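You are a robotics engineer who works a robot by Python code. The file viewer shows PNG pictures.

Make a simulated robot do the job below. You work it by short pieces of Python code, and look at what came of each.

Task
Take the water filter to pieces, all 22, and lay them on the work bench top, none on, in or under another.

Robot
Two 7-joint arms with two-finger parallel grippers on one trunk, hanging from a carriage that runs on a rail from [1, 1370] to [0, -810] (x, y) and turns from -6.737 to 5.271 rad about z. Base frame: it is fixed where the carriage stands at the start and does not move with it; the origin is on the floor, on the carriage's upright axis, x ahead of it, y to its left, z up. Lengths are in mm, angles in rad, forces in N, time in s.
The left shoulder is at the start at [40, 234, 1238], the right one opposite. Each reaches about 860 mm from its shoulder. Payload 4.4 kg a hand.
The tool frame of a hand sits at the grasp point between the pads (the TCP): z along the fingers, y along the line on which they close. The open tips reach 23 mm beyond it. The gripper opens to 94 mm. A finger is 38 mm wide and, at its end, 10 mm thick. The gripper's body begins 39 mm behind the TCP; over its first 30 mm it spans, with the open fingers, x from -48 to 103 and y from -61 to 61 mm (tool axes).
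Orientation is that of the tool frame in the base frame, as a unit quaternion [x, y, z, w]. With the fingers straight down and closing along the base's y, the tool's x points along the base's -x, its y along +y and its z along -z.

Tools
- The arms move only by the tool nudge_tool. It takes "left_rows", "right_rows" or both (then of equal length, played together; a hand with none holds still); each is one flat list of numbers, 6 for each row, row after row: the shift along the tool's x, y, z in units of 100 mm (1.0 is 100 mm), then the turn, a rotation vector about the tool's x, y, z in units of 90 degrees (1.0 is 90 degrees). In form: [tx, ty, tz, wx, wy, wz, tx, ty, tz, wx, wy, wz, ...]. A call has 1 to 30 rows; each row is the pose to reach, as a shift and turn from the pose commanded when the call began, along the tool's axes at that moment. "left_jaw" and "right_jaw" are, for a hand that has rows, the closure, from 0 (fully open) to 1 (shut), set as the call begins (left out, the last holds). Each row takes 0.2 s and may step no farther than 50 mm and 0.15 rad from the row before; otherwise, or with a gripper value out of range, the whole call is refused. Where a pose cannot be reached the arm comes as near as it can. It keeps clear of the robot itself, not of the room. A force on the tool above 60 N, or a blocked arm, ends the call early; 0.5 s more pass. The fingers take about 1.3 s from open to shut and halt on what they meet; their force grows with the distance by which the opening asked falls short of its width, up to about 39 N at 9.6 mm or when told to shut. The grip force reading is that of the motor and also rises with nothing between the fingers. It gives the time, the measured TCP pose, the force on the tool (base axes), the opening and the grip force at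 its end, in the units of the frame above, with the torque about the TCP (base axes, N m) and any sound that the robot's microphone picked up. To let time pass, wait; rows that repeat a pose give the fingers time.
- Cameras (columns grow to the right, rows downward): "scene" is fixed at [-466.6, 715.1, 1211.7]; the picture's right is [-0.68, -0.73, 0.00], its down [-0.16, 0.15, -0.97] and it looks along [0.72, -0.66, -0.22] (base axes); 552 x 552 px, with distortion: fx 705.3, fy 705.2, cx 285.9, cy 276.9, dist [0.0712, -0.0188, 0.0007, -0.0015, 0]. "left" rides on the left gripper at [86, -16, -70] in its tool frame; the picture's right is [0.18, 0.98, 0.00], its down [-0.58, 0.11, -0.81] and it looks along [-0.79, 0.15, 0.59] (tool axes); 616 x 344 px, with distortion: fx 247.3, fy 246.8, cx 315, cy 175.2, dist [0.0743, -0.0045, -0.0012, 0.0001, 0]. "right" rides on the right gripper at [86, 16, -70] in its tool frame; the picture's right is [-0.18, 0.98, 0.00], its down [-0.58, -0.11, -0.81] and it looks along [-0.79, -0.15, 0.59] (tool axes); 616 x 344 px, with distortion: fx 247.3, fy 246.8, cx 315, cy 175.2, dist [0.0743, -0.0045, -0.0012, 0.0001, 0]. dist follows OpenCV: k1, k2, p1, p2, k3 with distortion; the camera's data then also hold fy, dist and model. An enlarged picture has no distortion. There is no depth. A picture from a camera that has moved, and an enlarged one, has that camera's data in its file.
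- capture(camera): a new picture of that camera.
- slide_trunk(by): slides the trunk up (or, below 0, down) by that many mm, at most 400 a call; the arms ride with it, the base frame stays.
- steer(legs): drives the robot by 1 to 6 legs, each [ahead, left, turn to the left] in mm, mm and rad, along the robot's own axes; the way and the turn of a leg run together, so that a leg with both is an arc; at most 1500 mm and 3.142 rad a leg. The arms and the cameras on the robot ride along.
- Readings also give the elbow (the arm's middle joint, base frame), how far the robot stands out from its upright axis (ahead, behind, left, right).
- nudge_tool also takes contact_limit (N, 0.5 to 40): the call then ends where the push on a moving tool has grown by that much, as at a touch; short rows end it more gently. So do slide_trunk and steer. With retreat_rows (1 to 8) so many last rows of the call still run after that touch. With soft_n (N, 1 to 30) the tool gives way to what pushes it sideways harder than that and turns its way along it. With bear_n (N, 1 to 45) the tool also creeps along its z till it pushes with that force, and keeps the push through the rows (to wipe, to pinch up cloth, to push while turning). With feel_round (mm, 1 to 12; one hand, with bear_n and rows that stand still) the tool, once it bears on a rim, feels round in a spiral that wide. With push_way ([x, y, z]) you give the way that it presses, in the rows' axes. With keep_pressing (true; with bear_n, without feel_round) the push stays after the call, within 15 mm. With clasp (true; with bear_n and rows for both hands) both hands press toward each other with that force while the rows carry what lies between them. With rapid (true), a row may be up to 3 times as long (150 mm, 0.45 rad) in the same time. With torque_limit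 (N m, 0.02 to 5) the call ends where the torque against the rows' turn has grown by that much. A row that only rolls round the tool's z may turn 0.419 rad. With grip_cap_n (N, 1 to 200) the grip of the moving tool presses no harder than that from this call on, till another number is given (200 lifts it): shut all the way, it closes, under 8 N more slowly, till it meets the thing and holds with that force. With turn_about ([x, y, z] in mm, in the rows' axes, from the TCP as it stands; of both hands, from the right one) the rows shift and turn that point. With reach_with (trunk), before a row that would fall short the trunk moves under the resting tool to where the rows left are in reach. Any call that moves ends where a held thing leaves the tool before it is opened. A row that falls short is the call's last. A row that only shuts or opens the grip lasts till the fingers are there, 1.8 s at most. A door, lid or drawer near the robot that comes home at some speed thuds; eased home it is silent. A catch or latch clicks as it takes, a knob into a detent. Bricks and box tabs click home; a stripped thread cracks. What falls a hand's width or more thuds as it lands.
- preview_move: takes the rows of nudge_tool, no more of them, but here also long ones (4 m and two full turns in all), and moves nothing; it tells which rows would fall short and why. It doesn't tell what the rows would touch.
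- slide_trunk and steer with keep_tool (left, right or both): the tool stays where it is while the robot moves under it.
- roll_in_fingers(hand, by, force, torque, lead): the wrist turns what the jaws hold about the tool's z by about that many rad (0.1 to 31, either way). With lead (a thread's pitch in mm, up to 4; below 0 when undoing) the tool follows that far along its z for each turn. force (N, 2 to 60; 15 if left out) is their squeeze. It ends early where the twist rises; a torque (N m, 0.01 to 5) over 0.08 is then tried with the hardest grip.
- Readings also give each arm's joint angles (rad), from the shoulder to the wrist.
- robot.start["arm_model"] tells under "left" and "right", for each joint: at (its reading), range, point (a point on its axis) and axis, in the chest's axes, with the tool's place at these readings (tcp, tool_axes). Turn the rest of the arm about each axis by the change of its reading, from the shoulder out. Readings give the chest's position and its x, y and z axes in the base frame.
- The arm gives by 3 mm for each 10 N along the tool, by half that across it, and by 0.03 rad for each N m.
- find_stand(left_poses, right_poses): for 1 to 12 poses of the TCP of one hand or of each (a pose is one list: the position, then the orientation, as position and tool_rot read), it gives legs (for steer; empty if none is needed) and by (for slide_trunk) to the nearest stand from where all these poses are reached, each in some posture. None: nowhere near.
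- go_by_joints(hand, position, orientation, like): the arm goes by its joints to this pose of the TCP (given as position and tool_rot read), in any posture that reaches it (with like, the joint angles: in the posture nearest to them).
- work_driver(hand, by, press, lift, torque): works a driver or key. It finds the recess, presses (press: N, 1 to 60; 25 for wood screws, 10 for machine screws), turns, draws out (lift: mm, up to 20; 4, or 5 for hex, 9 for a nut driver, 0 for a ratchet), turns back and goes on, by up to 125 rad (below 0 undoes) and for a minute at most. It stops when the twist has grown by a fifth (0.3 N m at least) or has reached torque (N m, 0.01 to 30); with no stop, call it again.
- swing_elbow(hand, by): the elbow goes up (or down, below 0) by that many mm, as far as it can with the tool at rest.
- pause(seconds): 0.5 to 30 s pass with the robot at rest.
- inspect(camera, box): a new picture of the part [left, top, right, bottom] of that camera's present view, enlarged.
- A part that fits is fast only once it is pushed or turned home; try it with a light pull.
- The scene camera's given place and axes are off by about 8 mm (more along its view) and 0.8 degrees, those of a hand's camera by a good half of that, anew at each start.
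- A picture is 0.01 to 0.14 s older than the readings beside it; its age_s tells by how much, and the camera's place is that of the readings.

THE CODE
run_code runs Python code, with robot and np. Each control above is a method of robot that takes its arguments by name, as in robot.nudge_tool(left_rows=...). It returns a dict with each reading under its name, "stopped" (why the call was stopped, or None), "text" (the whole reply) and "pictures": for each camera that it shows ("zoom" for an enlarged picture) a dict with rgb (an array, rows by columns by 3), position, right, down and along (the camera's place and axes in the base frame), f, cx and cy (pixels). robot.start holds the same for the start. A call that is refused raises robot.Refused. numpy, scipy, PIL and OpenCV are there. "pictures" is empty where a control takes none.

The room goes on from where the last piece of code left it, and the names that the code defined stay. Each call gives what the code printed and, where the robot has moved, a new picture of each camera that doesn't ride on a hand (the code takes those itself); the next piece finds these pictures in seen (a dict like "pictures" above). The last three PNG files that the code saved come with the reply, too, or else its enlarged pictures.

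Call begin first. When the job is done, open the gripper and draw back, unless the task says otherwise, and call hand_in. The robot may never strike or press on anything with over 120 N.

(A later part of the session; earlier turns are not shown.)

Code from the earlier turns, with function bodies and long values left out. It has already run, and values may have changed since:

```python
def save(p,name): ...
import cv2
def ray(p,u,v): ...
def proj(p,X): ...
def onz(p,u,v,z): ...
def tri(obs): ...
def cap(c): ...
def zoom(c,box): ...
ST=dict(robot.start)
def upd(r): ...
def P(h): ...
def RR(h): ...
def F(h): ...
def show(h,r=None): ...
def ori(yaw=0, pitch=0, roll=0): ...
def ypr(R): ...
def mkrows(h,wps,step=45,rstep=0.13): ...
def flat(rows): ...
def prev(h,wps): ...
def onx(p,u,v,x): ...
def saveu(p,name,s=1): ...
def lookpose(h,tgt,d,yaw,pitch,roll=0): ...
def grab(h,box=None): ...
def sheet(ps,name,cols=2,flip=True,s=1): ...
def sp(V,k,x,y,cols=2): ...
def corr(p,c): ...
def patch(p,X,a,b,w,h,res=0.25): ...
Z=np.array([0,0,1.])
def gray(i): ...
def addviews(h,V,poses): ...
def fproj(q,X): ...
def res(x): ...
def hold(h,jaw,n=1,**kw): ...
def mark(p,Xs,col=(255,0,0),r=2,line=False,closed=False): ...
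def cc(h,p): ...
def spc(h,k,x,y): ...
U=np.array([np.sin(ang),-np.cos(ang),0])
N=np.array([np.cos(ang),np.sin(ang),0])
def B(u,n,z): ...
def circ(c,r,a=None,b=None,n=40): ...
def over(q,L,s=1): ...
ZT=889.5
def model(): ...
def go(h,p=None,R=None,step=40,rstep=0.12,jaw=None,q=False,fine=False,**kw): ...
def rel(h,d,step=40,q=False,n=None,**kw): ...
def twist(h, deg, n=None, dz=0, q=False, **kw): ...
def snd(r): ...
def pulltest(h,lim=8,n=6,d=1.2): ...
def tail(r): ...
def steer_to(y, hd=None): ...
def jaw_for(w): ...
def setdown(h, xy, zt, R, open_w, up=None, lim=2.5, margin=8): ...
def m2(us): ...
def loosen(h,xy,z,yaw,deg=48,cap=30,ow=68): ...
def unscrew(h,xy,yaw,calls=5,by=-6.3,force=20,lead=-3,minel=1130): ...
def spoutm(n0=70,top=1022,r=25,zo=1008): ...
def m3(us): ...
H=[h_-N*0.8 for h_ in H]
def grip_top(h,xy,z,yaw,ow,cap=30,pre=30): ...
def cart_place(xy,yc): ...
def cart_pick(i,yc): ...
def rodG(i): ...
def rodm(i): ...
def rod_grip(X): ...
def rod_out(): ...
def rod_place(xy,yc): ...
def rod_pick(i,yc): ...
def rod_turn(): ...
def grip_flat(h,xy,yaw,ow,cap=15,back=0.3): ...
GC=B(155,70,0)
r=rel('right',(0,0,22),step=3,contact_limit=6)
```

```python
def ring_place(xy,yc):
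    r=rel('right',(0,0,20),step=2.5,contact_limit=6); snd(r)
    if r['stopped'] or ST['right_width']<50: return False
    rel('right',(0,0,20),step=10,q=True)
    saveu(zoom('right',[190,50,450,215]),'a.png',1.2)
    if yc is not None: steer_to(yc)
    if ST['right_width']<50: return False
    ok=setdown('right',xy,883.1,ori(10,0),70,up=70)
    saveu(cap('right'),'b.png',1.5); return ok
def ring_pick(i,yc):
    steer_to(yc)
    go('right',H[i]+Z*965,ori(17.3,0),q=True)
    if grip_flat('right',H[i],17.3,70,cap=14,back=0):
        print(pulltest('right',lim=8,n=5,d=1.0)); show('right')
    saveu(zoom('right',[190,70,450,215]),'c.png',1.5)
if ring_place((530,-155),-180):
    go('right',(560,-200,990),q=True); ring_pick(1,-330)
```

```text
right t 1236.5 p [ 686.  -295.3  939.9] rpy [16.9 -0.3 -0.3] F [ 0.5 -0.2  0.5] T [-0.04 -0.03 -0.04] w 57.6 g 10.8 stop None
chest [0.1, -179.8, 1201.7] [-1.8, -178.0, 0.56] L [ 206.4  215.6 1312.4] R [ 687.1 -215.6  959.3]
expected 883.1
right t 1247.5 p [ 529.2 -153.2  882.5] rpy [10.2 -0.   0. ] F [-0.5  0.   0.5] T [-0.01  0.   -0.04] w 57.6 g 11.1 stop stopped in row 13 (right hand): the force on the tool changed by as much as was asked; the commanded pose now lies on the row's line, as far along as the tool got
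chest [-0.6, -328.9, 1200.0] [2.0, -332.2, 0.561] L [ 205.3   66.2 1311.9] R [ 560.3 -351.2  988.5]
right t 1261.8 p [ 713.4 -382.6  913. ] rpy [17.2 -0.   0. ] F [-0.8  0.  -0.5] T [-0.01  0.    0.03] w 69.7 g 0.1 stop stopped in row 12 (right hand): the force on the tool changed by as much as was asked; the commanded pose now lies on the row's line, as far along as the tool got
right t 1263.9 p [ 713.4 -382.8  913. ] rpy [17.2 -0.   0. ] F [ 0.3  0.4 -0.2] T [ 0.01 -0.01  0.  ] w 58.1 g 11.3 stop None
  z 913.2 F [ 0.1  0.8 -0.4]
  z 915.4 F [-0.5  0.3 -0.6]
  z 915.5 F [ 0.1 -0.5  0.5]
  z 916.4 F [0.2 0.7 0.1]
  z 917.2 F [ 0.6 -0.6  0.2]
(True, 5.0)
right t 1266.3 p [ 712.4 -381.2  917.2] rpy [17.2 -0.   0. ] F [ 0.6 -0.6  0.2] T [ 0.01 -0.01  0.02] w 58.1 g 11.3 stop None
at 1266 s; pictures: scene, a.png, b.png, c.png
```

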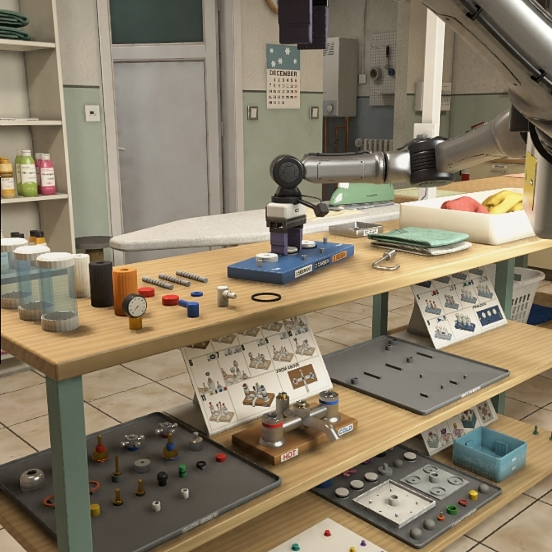

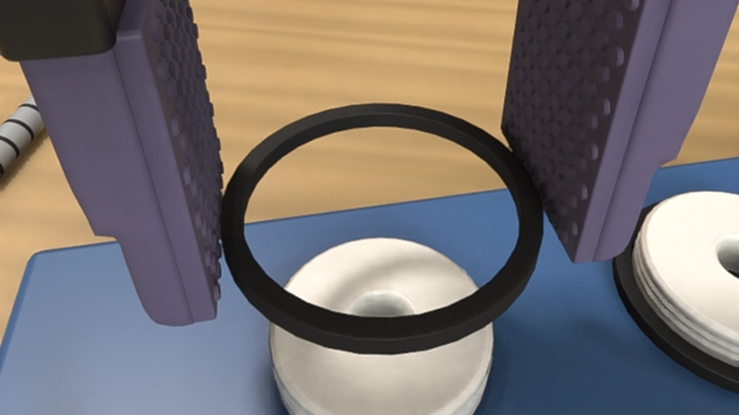

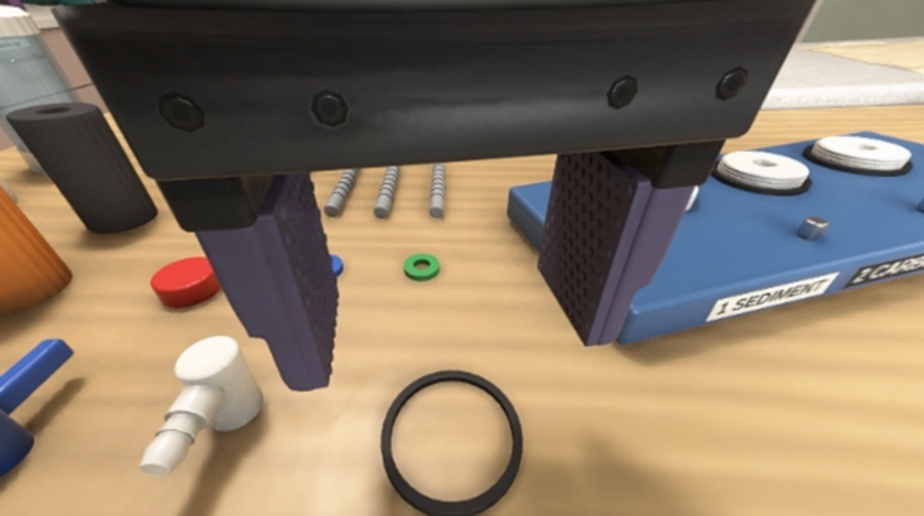

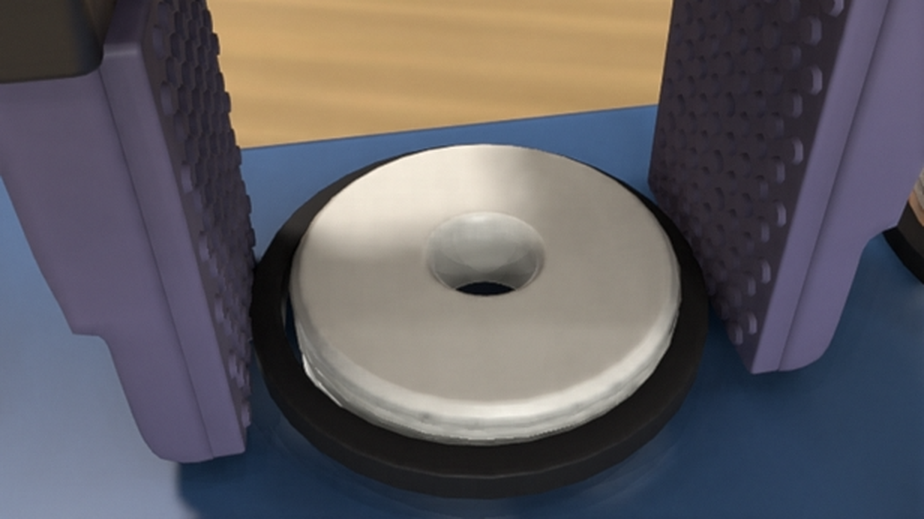

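```python
if ring_place((527,-305),None):
    go('right',(570,-350,990),q=True); ring_pick(2,-400)
```

```text
right t 1268.3 p [ 713.1 -382.1  938.2] rpy [17.2 -0.   0. ] F [ 0.  -0.3 -0.6] T [ 0.01 -0.02 -0.03] w 58.1 g 11.6 stop None
expected 883.1
right t 1277.3 p [ 527.5 -302.2  882.8] rpy [10.1  0.2 -0. ] F [-0.1  0.3  0.7] T [0.04 0.   0.  ] w 58.1 g 11.7 stop stopped in row 12 (right hand): the force on the tool changed by as much as was asked; the commanded pose now lies on the row's line, as far along as the tool got
chest [-0.9, -401.2, 1200.1] [-1.8, -400.0, 0.559] L [ 204.4   -3.4 1311.3] R [ 568.4 -418.2  991.2]
right t 1292.3 p [ 739.5 -467.2  913.2] rpy [17.1  0.1 -0. ] F [ 0.  -0.1  0.7] T [0.   0.01 0.  ] w 69.5 g 0.0 stop stopped in row 10 (right hand): the force on the tool changed by as much as was asked; the commanded pose now lies on the row's line, as far along as the tool got
right t 1294.5 p [ 739.4 -467.1  913.2] rpy [17.1  0.1 -0. ] F [ 0.3  0.  -0.9] T [0.01 0.01 0.01] w 57.5 g 11.5 stop None
  z 913.1 F [1.2 0.2 0.4]
  z 916.5 F [ 0.1 -0.3 -0.2]
  z 915.7 F [ 0.4 -0.5 -0.4]
  z 917.4 F [ 0.  -0.4 -1.4]
  z 918.5 F [-0.1 -0.6  0.1]
(True, 5.0)
right t 1297.2 p [ 741.  -467.7  918.5] rpy [17.1  0.1 -0. ] F [-0.1 -0.6  0.1] T [ 0.03  0.   -0.03] w 57.5 g 11.8 stop None
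at 1297 s; pictures: scene, a.png, b.png, c.png
```

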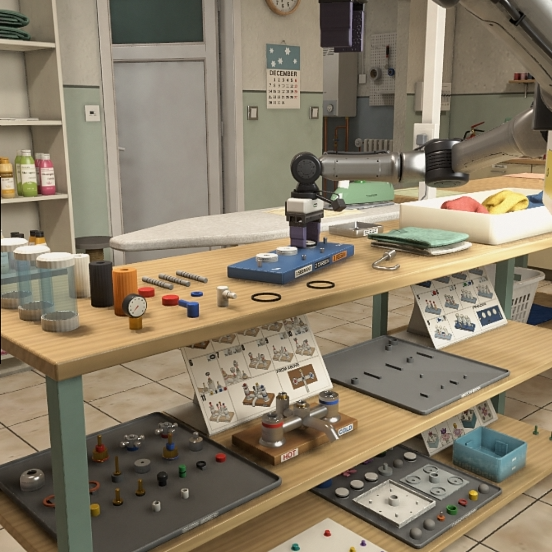

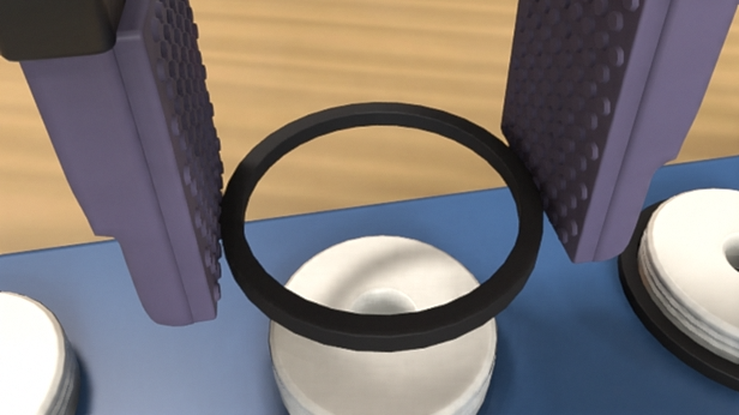

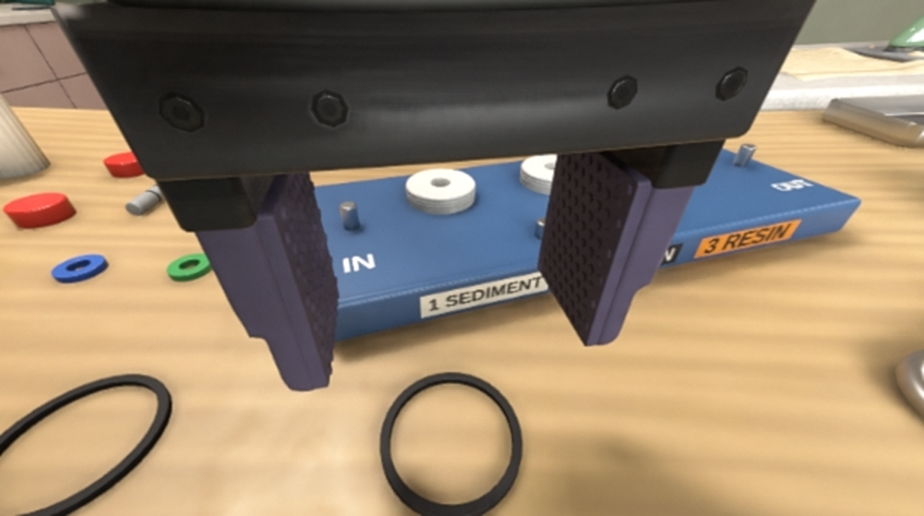

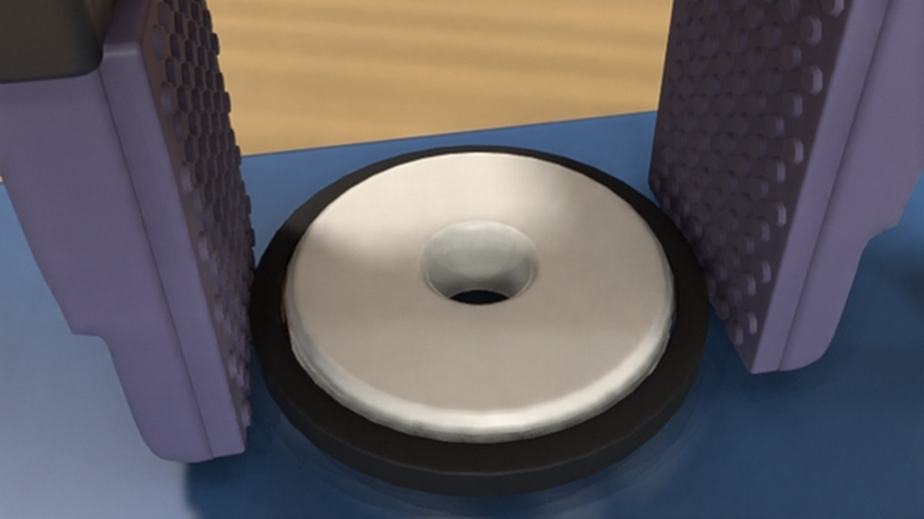

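```python
if ring_place((548,-392),-340):
    go('right',(540,-400,1130),ori(10,-25),jaw=0)
    s1=cap('right')
    steer_to(60)
    s2=cap('right')
    sheet([s1,s2],'c.png',cols=1,s=2)
```

```text
right t 1299.2 p [ 740.2 -467.7  938.2] rpy [17.1  0.1 -0. ] F [0.2 0.3 0.1] T [0.01 0.01 0.  ] w 57.5 g 11.5 stop None
chest [0.5, -341.7, 1200.0] [-2.0, -341.9, 0.561] L [ 203.2   54.2 1311.3] R [ 739.1 -408.6  957.7]
expected 883.1
right t 1310.1 p [ 549.4 -391.9  883.2] rpy [10.   0.   0.2] F [ 0.9 -0.4  0.4] T [-0.01 -0.05 -0.05] w 57.5 g 11.2 stop stopped in row 11 (right hand): the force on the tool changed by as much as was asked; the commanded pose now lies on the row's line, as far along as the tool got
right t 1314.4 p [ 536.1 -399.7 1129.9] rpy [  9.8 -24.7  -0.4] F [-0.6  0.6 -0.6] T [0.   0.   0.01] w 93.7 g 0.0 stop None
chest [0.6, 61.3, 1206.2] [-0.6, 58.0, 0.559] L [ 205.6  457.2 1311.8] R [ 538.5    2.3 1130.9]
at 1317 s; pictures: scene, a.png, b.png, c.png
```

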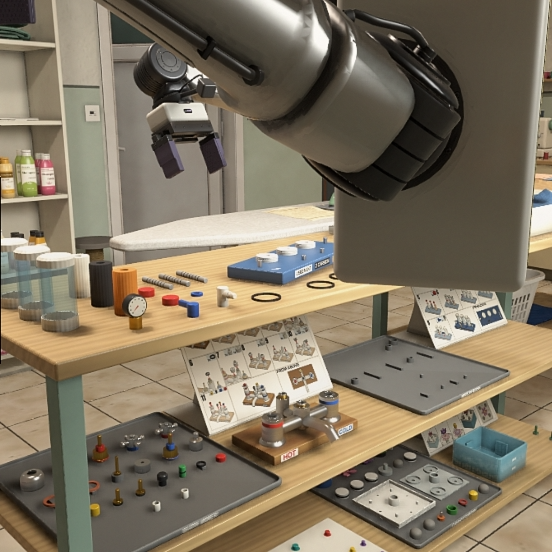

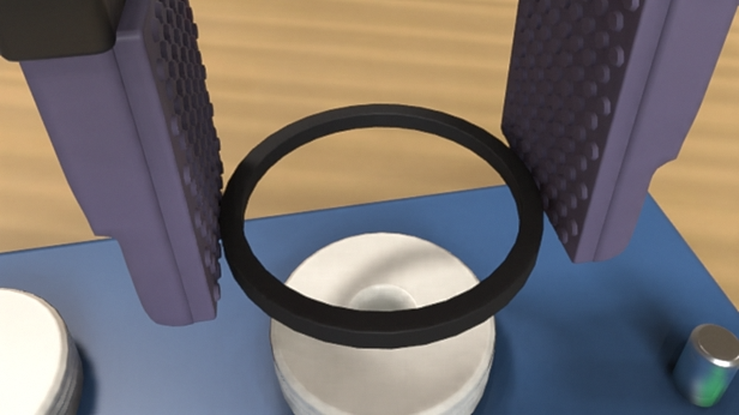

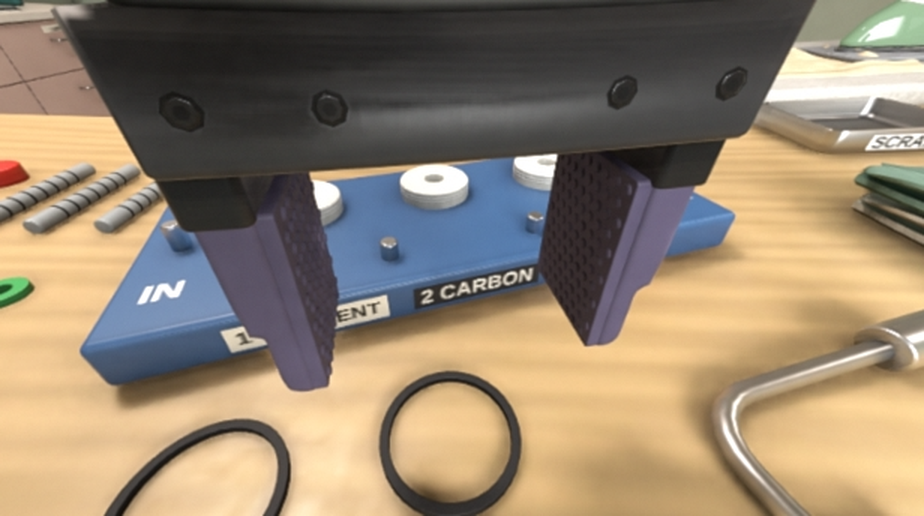

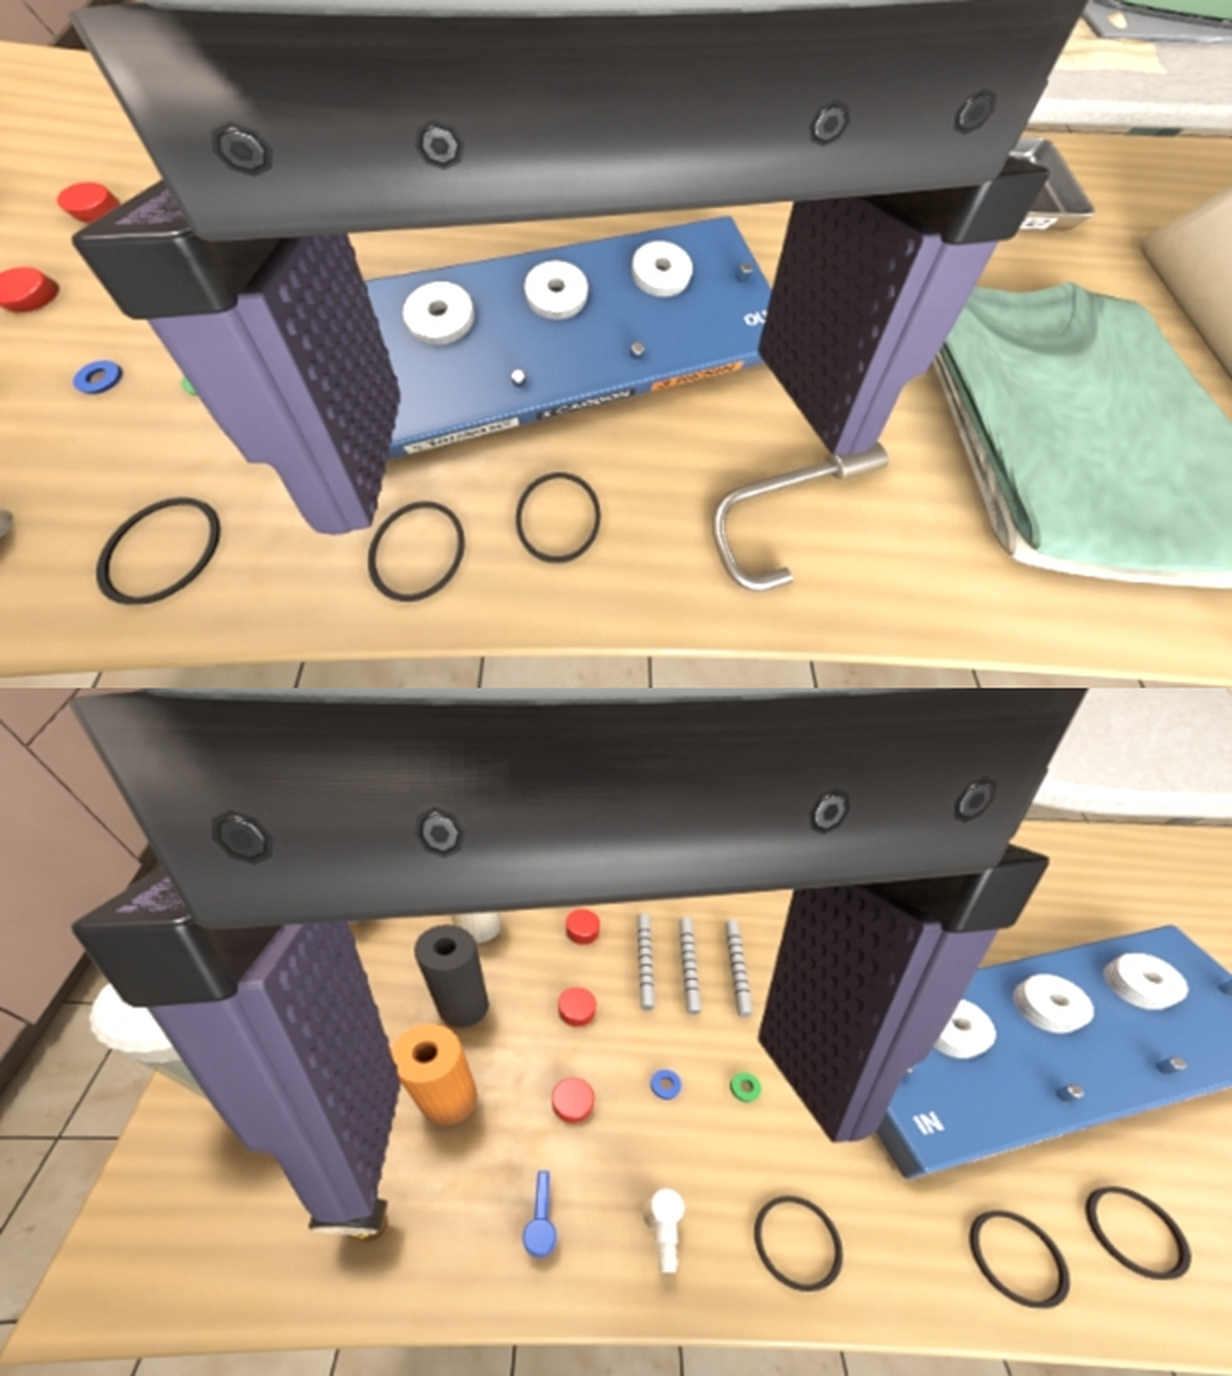

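```python
go('right',(560,140,1170),ori(15,-15),q=True)
saveu(cap('right'),'a.png',2)
go('right',(400,-60,1220),ori(15,0))
steer_to(-450)
b1=zoom('scene',[0,200,420,360]); r=upd(robot.pause(seconds=10)); snd(r); b2=zoom('scene',[0,200,420,360])
save(zoom('scene',[0,200,240,360]),'b.png'); save(zoom('scene',[210,170,480,330]),'c.png')
d=np.abs(cv2.GaussianBlur(gray(b1['rgb']),(0,0),1.5)-cv2.GaussianBlur(gray(b2['rgb']),(0,0),1.5)); print(d.max(),d.mean())
show('left');show('right')
```

```text
right t 1320.6 p [ 399.7  -60.4 1219.5] rpy [15.3 -0.2  0. ] F [-0.4 -0.4  0.6] T [ 0.03 -0.01  0.01] w 93.7 g 0.0 stop None
chest [-0.2, -446.4, 1204.7] [1.0, -448.4, 0.561] L [ 205.7  -50.5 1310.7] R [ 401.  -567.2 1219.6]
6.6481705 0.30991542
left t 1333.9 p [ 205.4  -50.6 1310.7] rpy [32.  -0.1  0. ] F [ 0.8  0.4 -0.3] T [0. 0. 0.] w 77.9 g 0.0 stop None
right t 1333.9 p [ 400.7 -567.3 1219.5] rpy [14.9 -0.2 -0.1] F [-0.6 -0.1 -0.5] T [-0.02  0.    0.02] w 93.7 g 0.1 stop None
at 1334 s; pictures: scene, a.png, b.png, c.png
```

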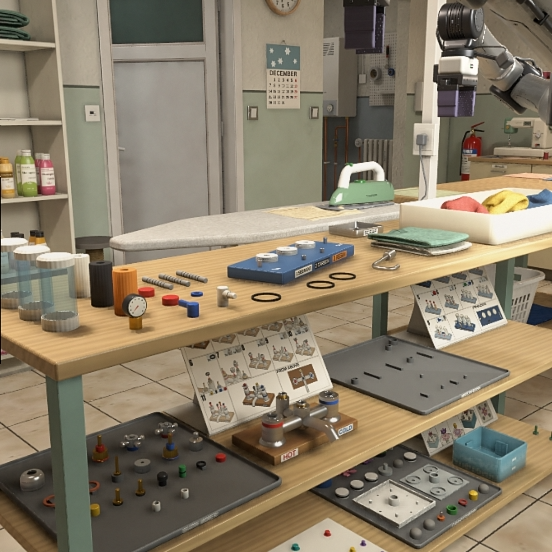

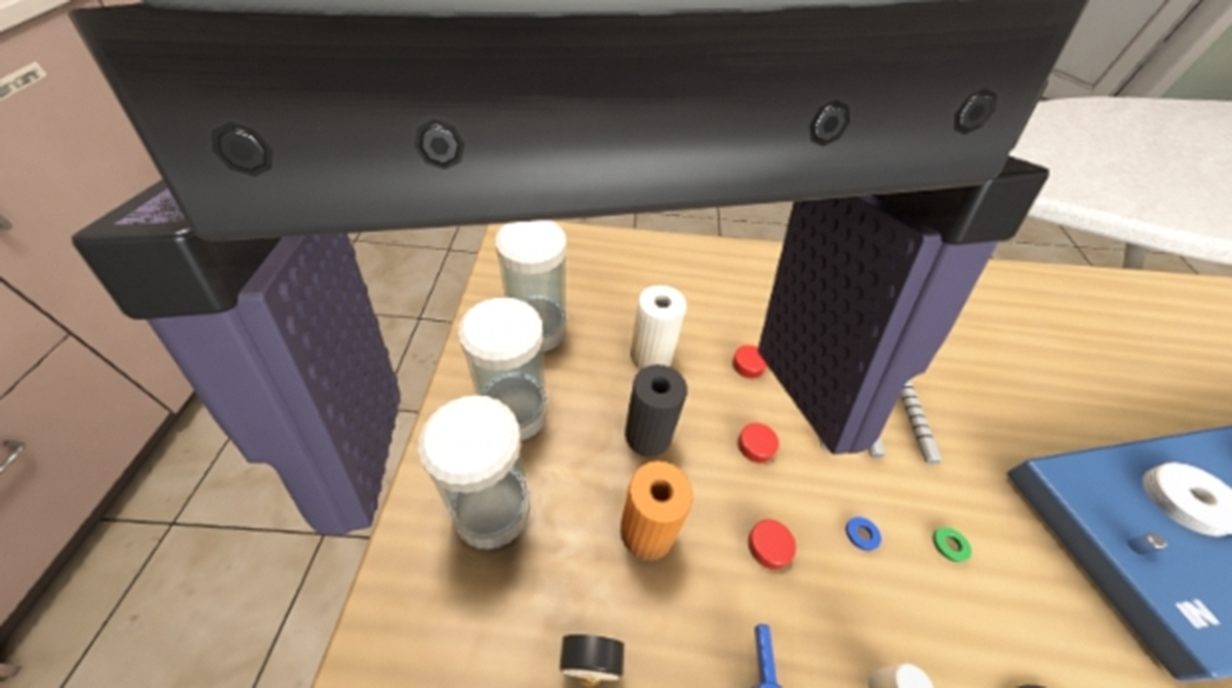

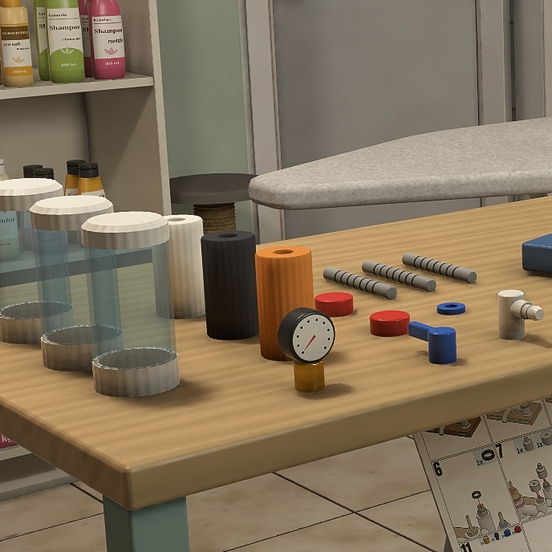

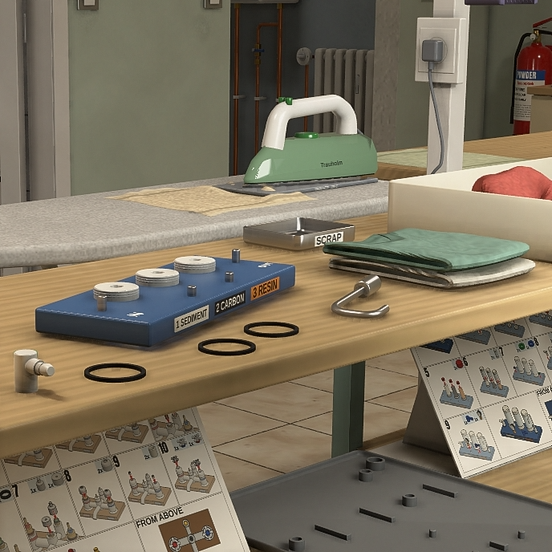

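```python
hold('left',0); show('left'); show('right')
```

```text
left t 1334.6 p [ 205.4  -50.6 1310.7] rpy [32.  -0.1  0. ] F [ 0.6  0.3 -0.2] T [-0.02  0.02 -0.03] w 93.9 g 0.2 stop None
right t 1334.6 p [ 400.7 -567.3 1219.5] rpy [14.9 -0.2 -0.1] F [ 0.   0.2 -0.9] T [0.03 0.   0.01] w 93.7 g 0.0 stop None
at 1335 s; pictures: scene
```

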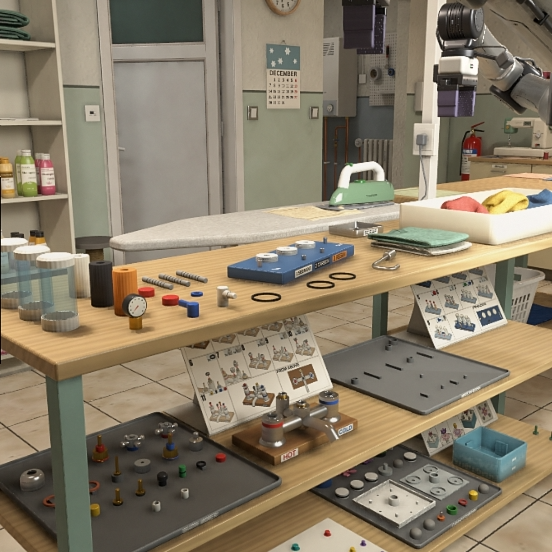

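Request:
hand_in()

```text
Handed in.
```

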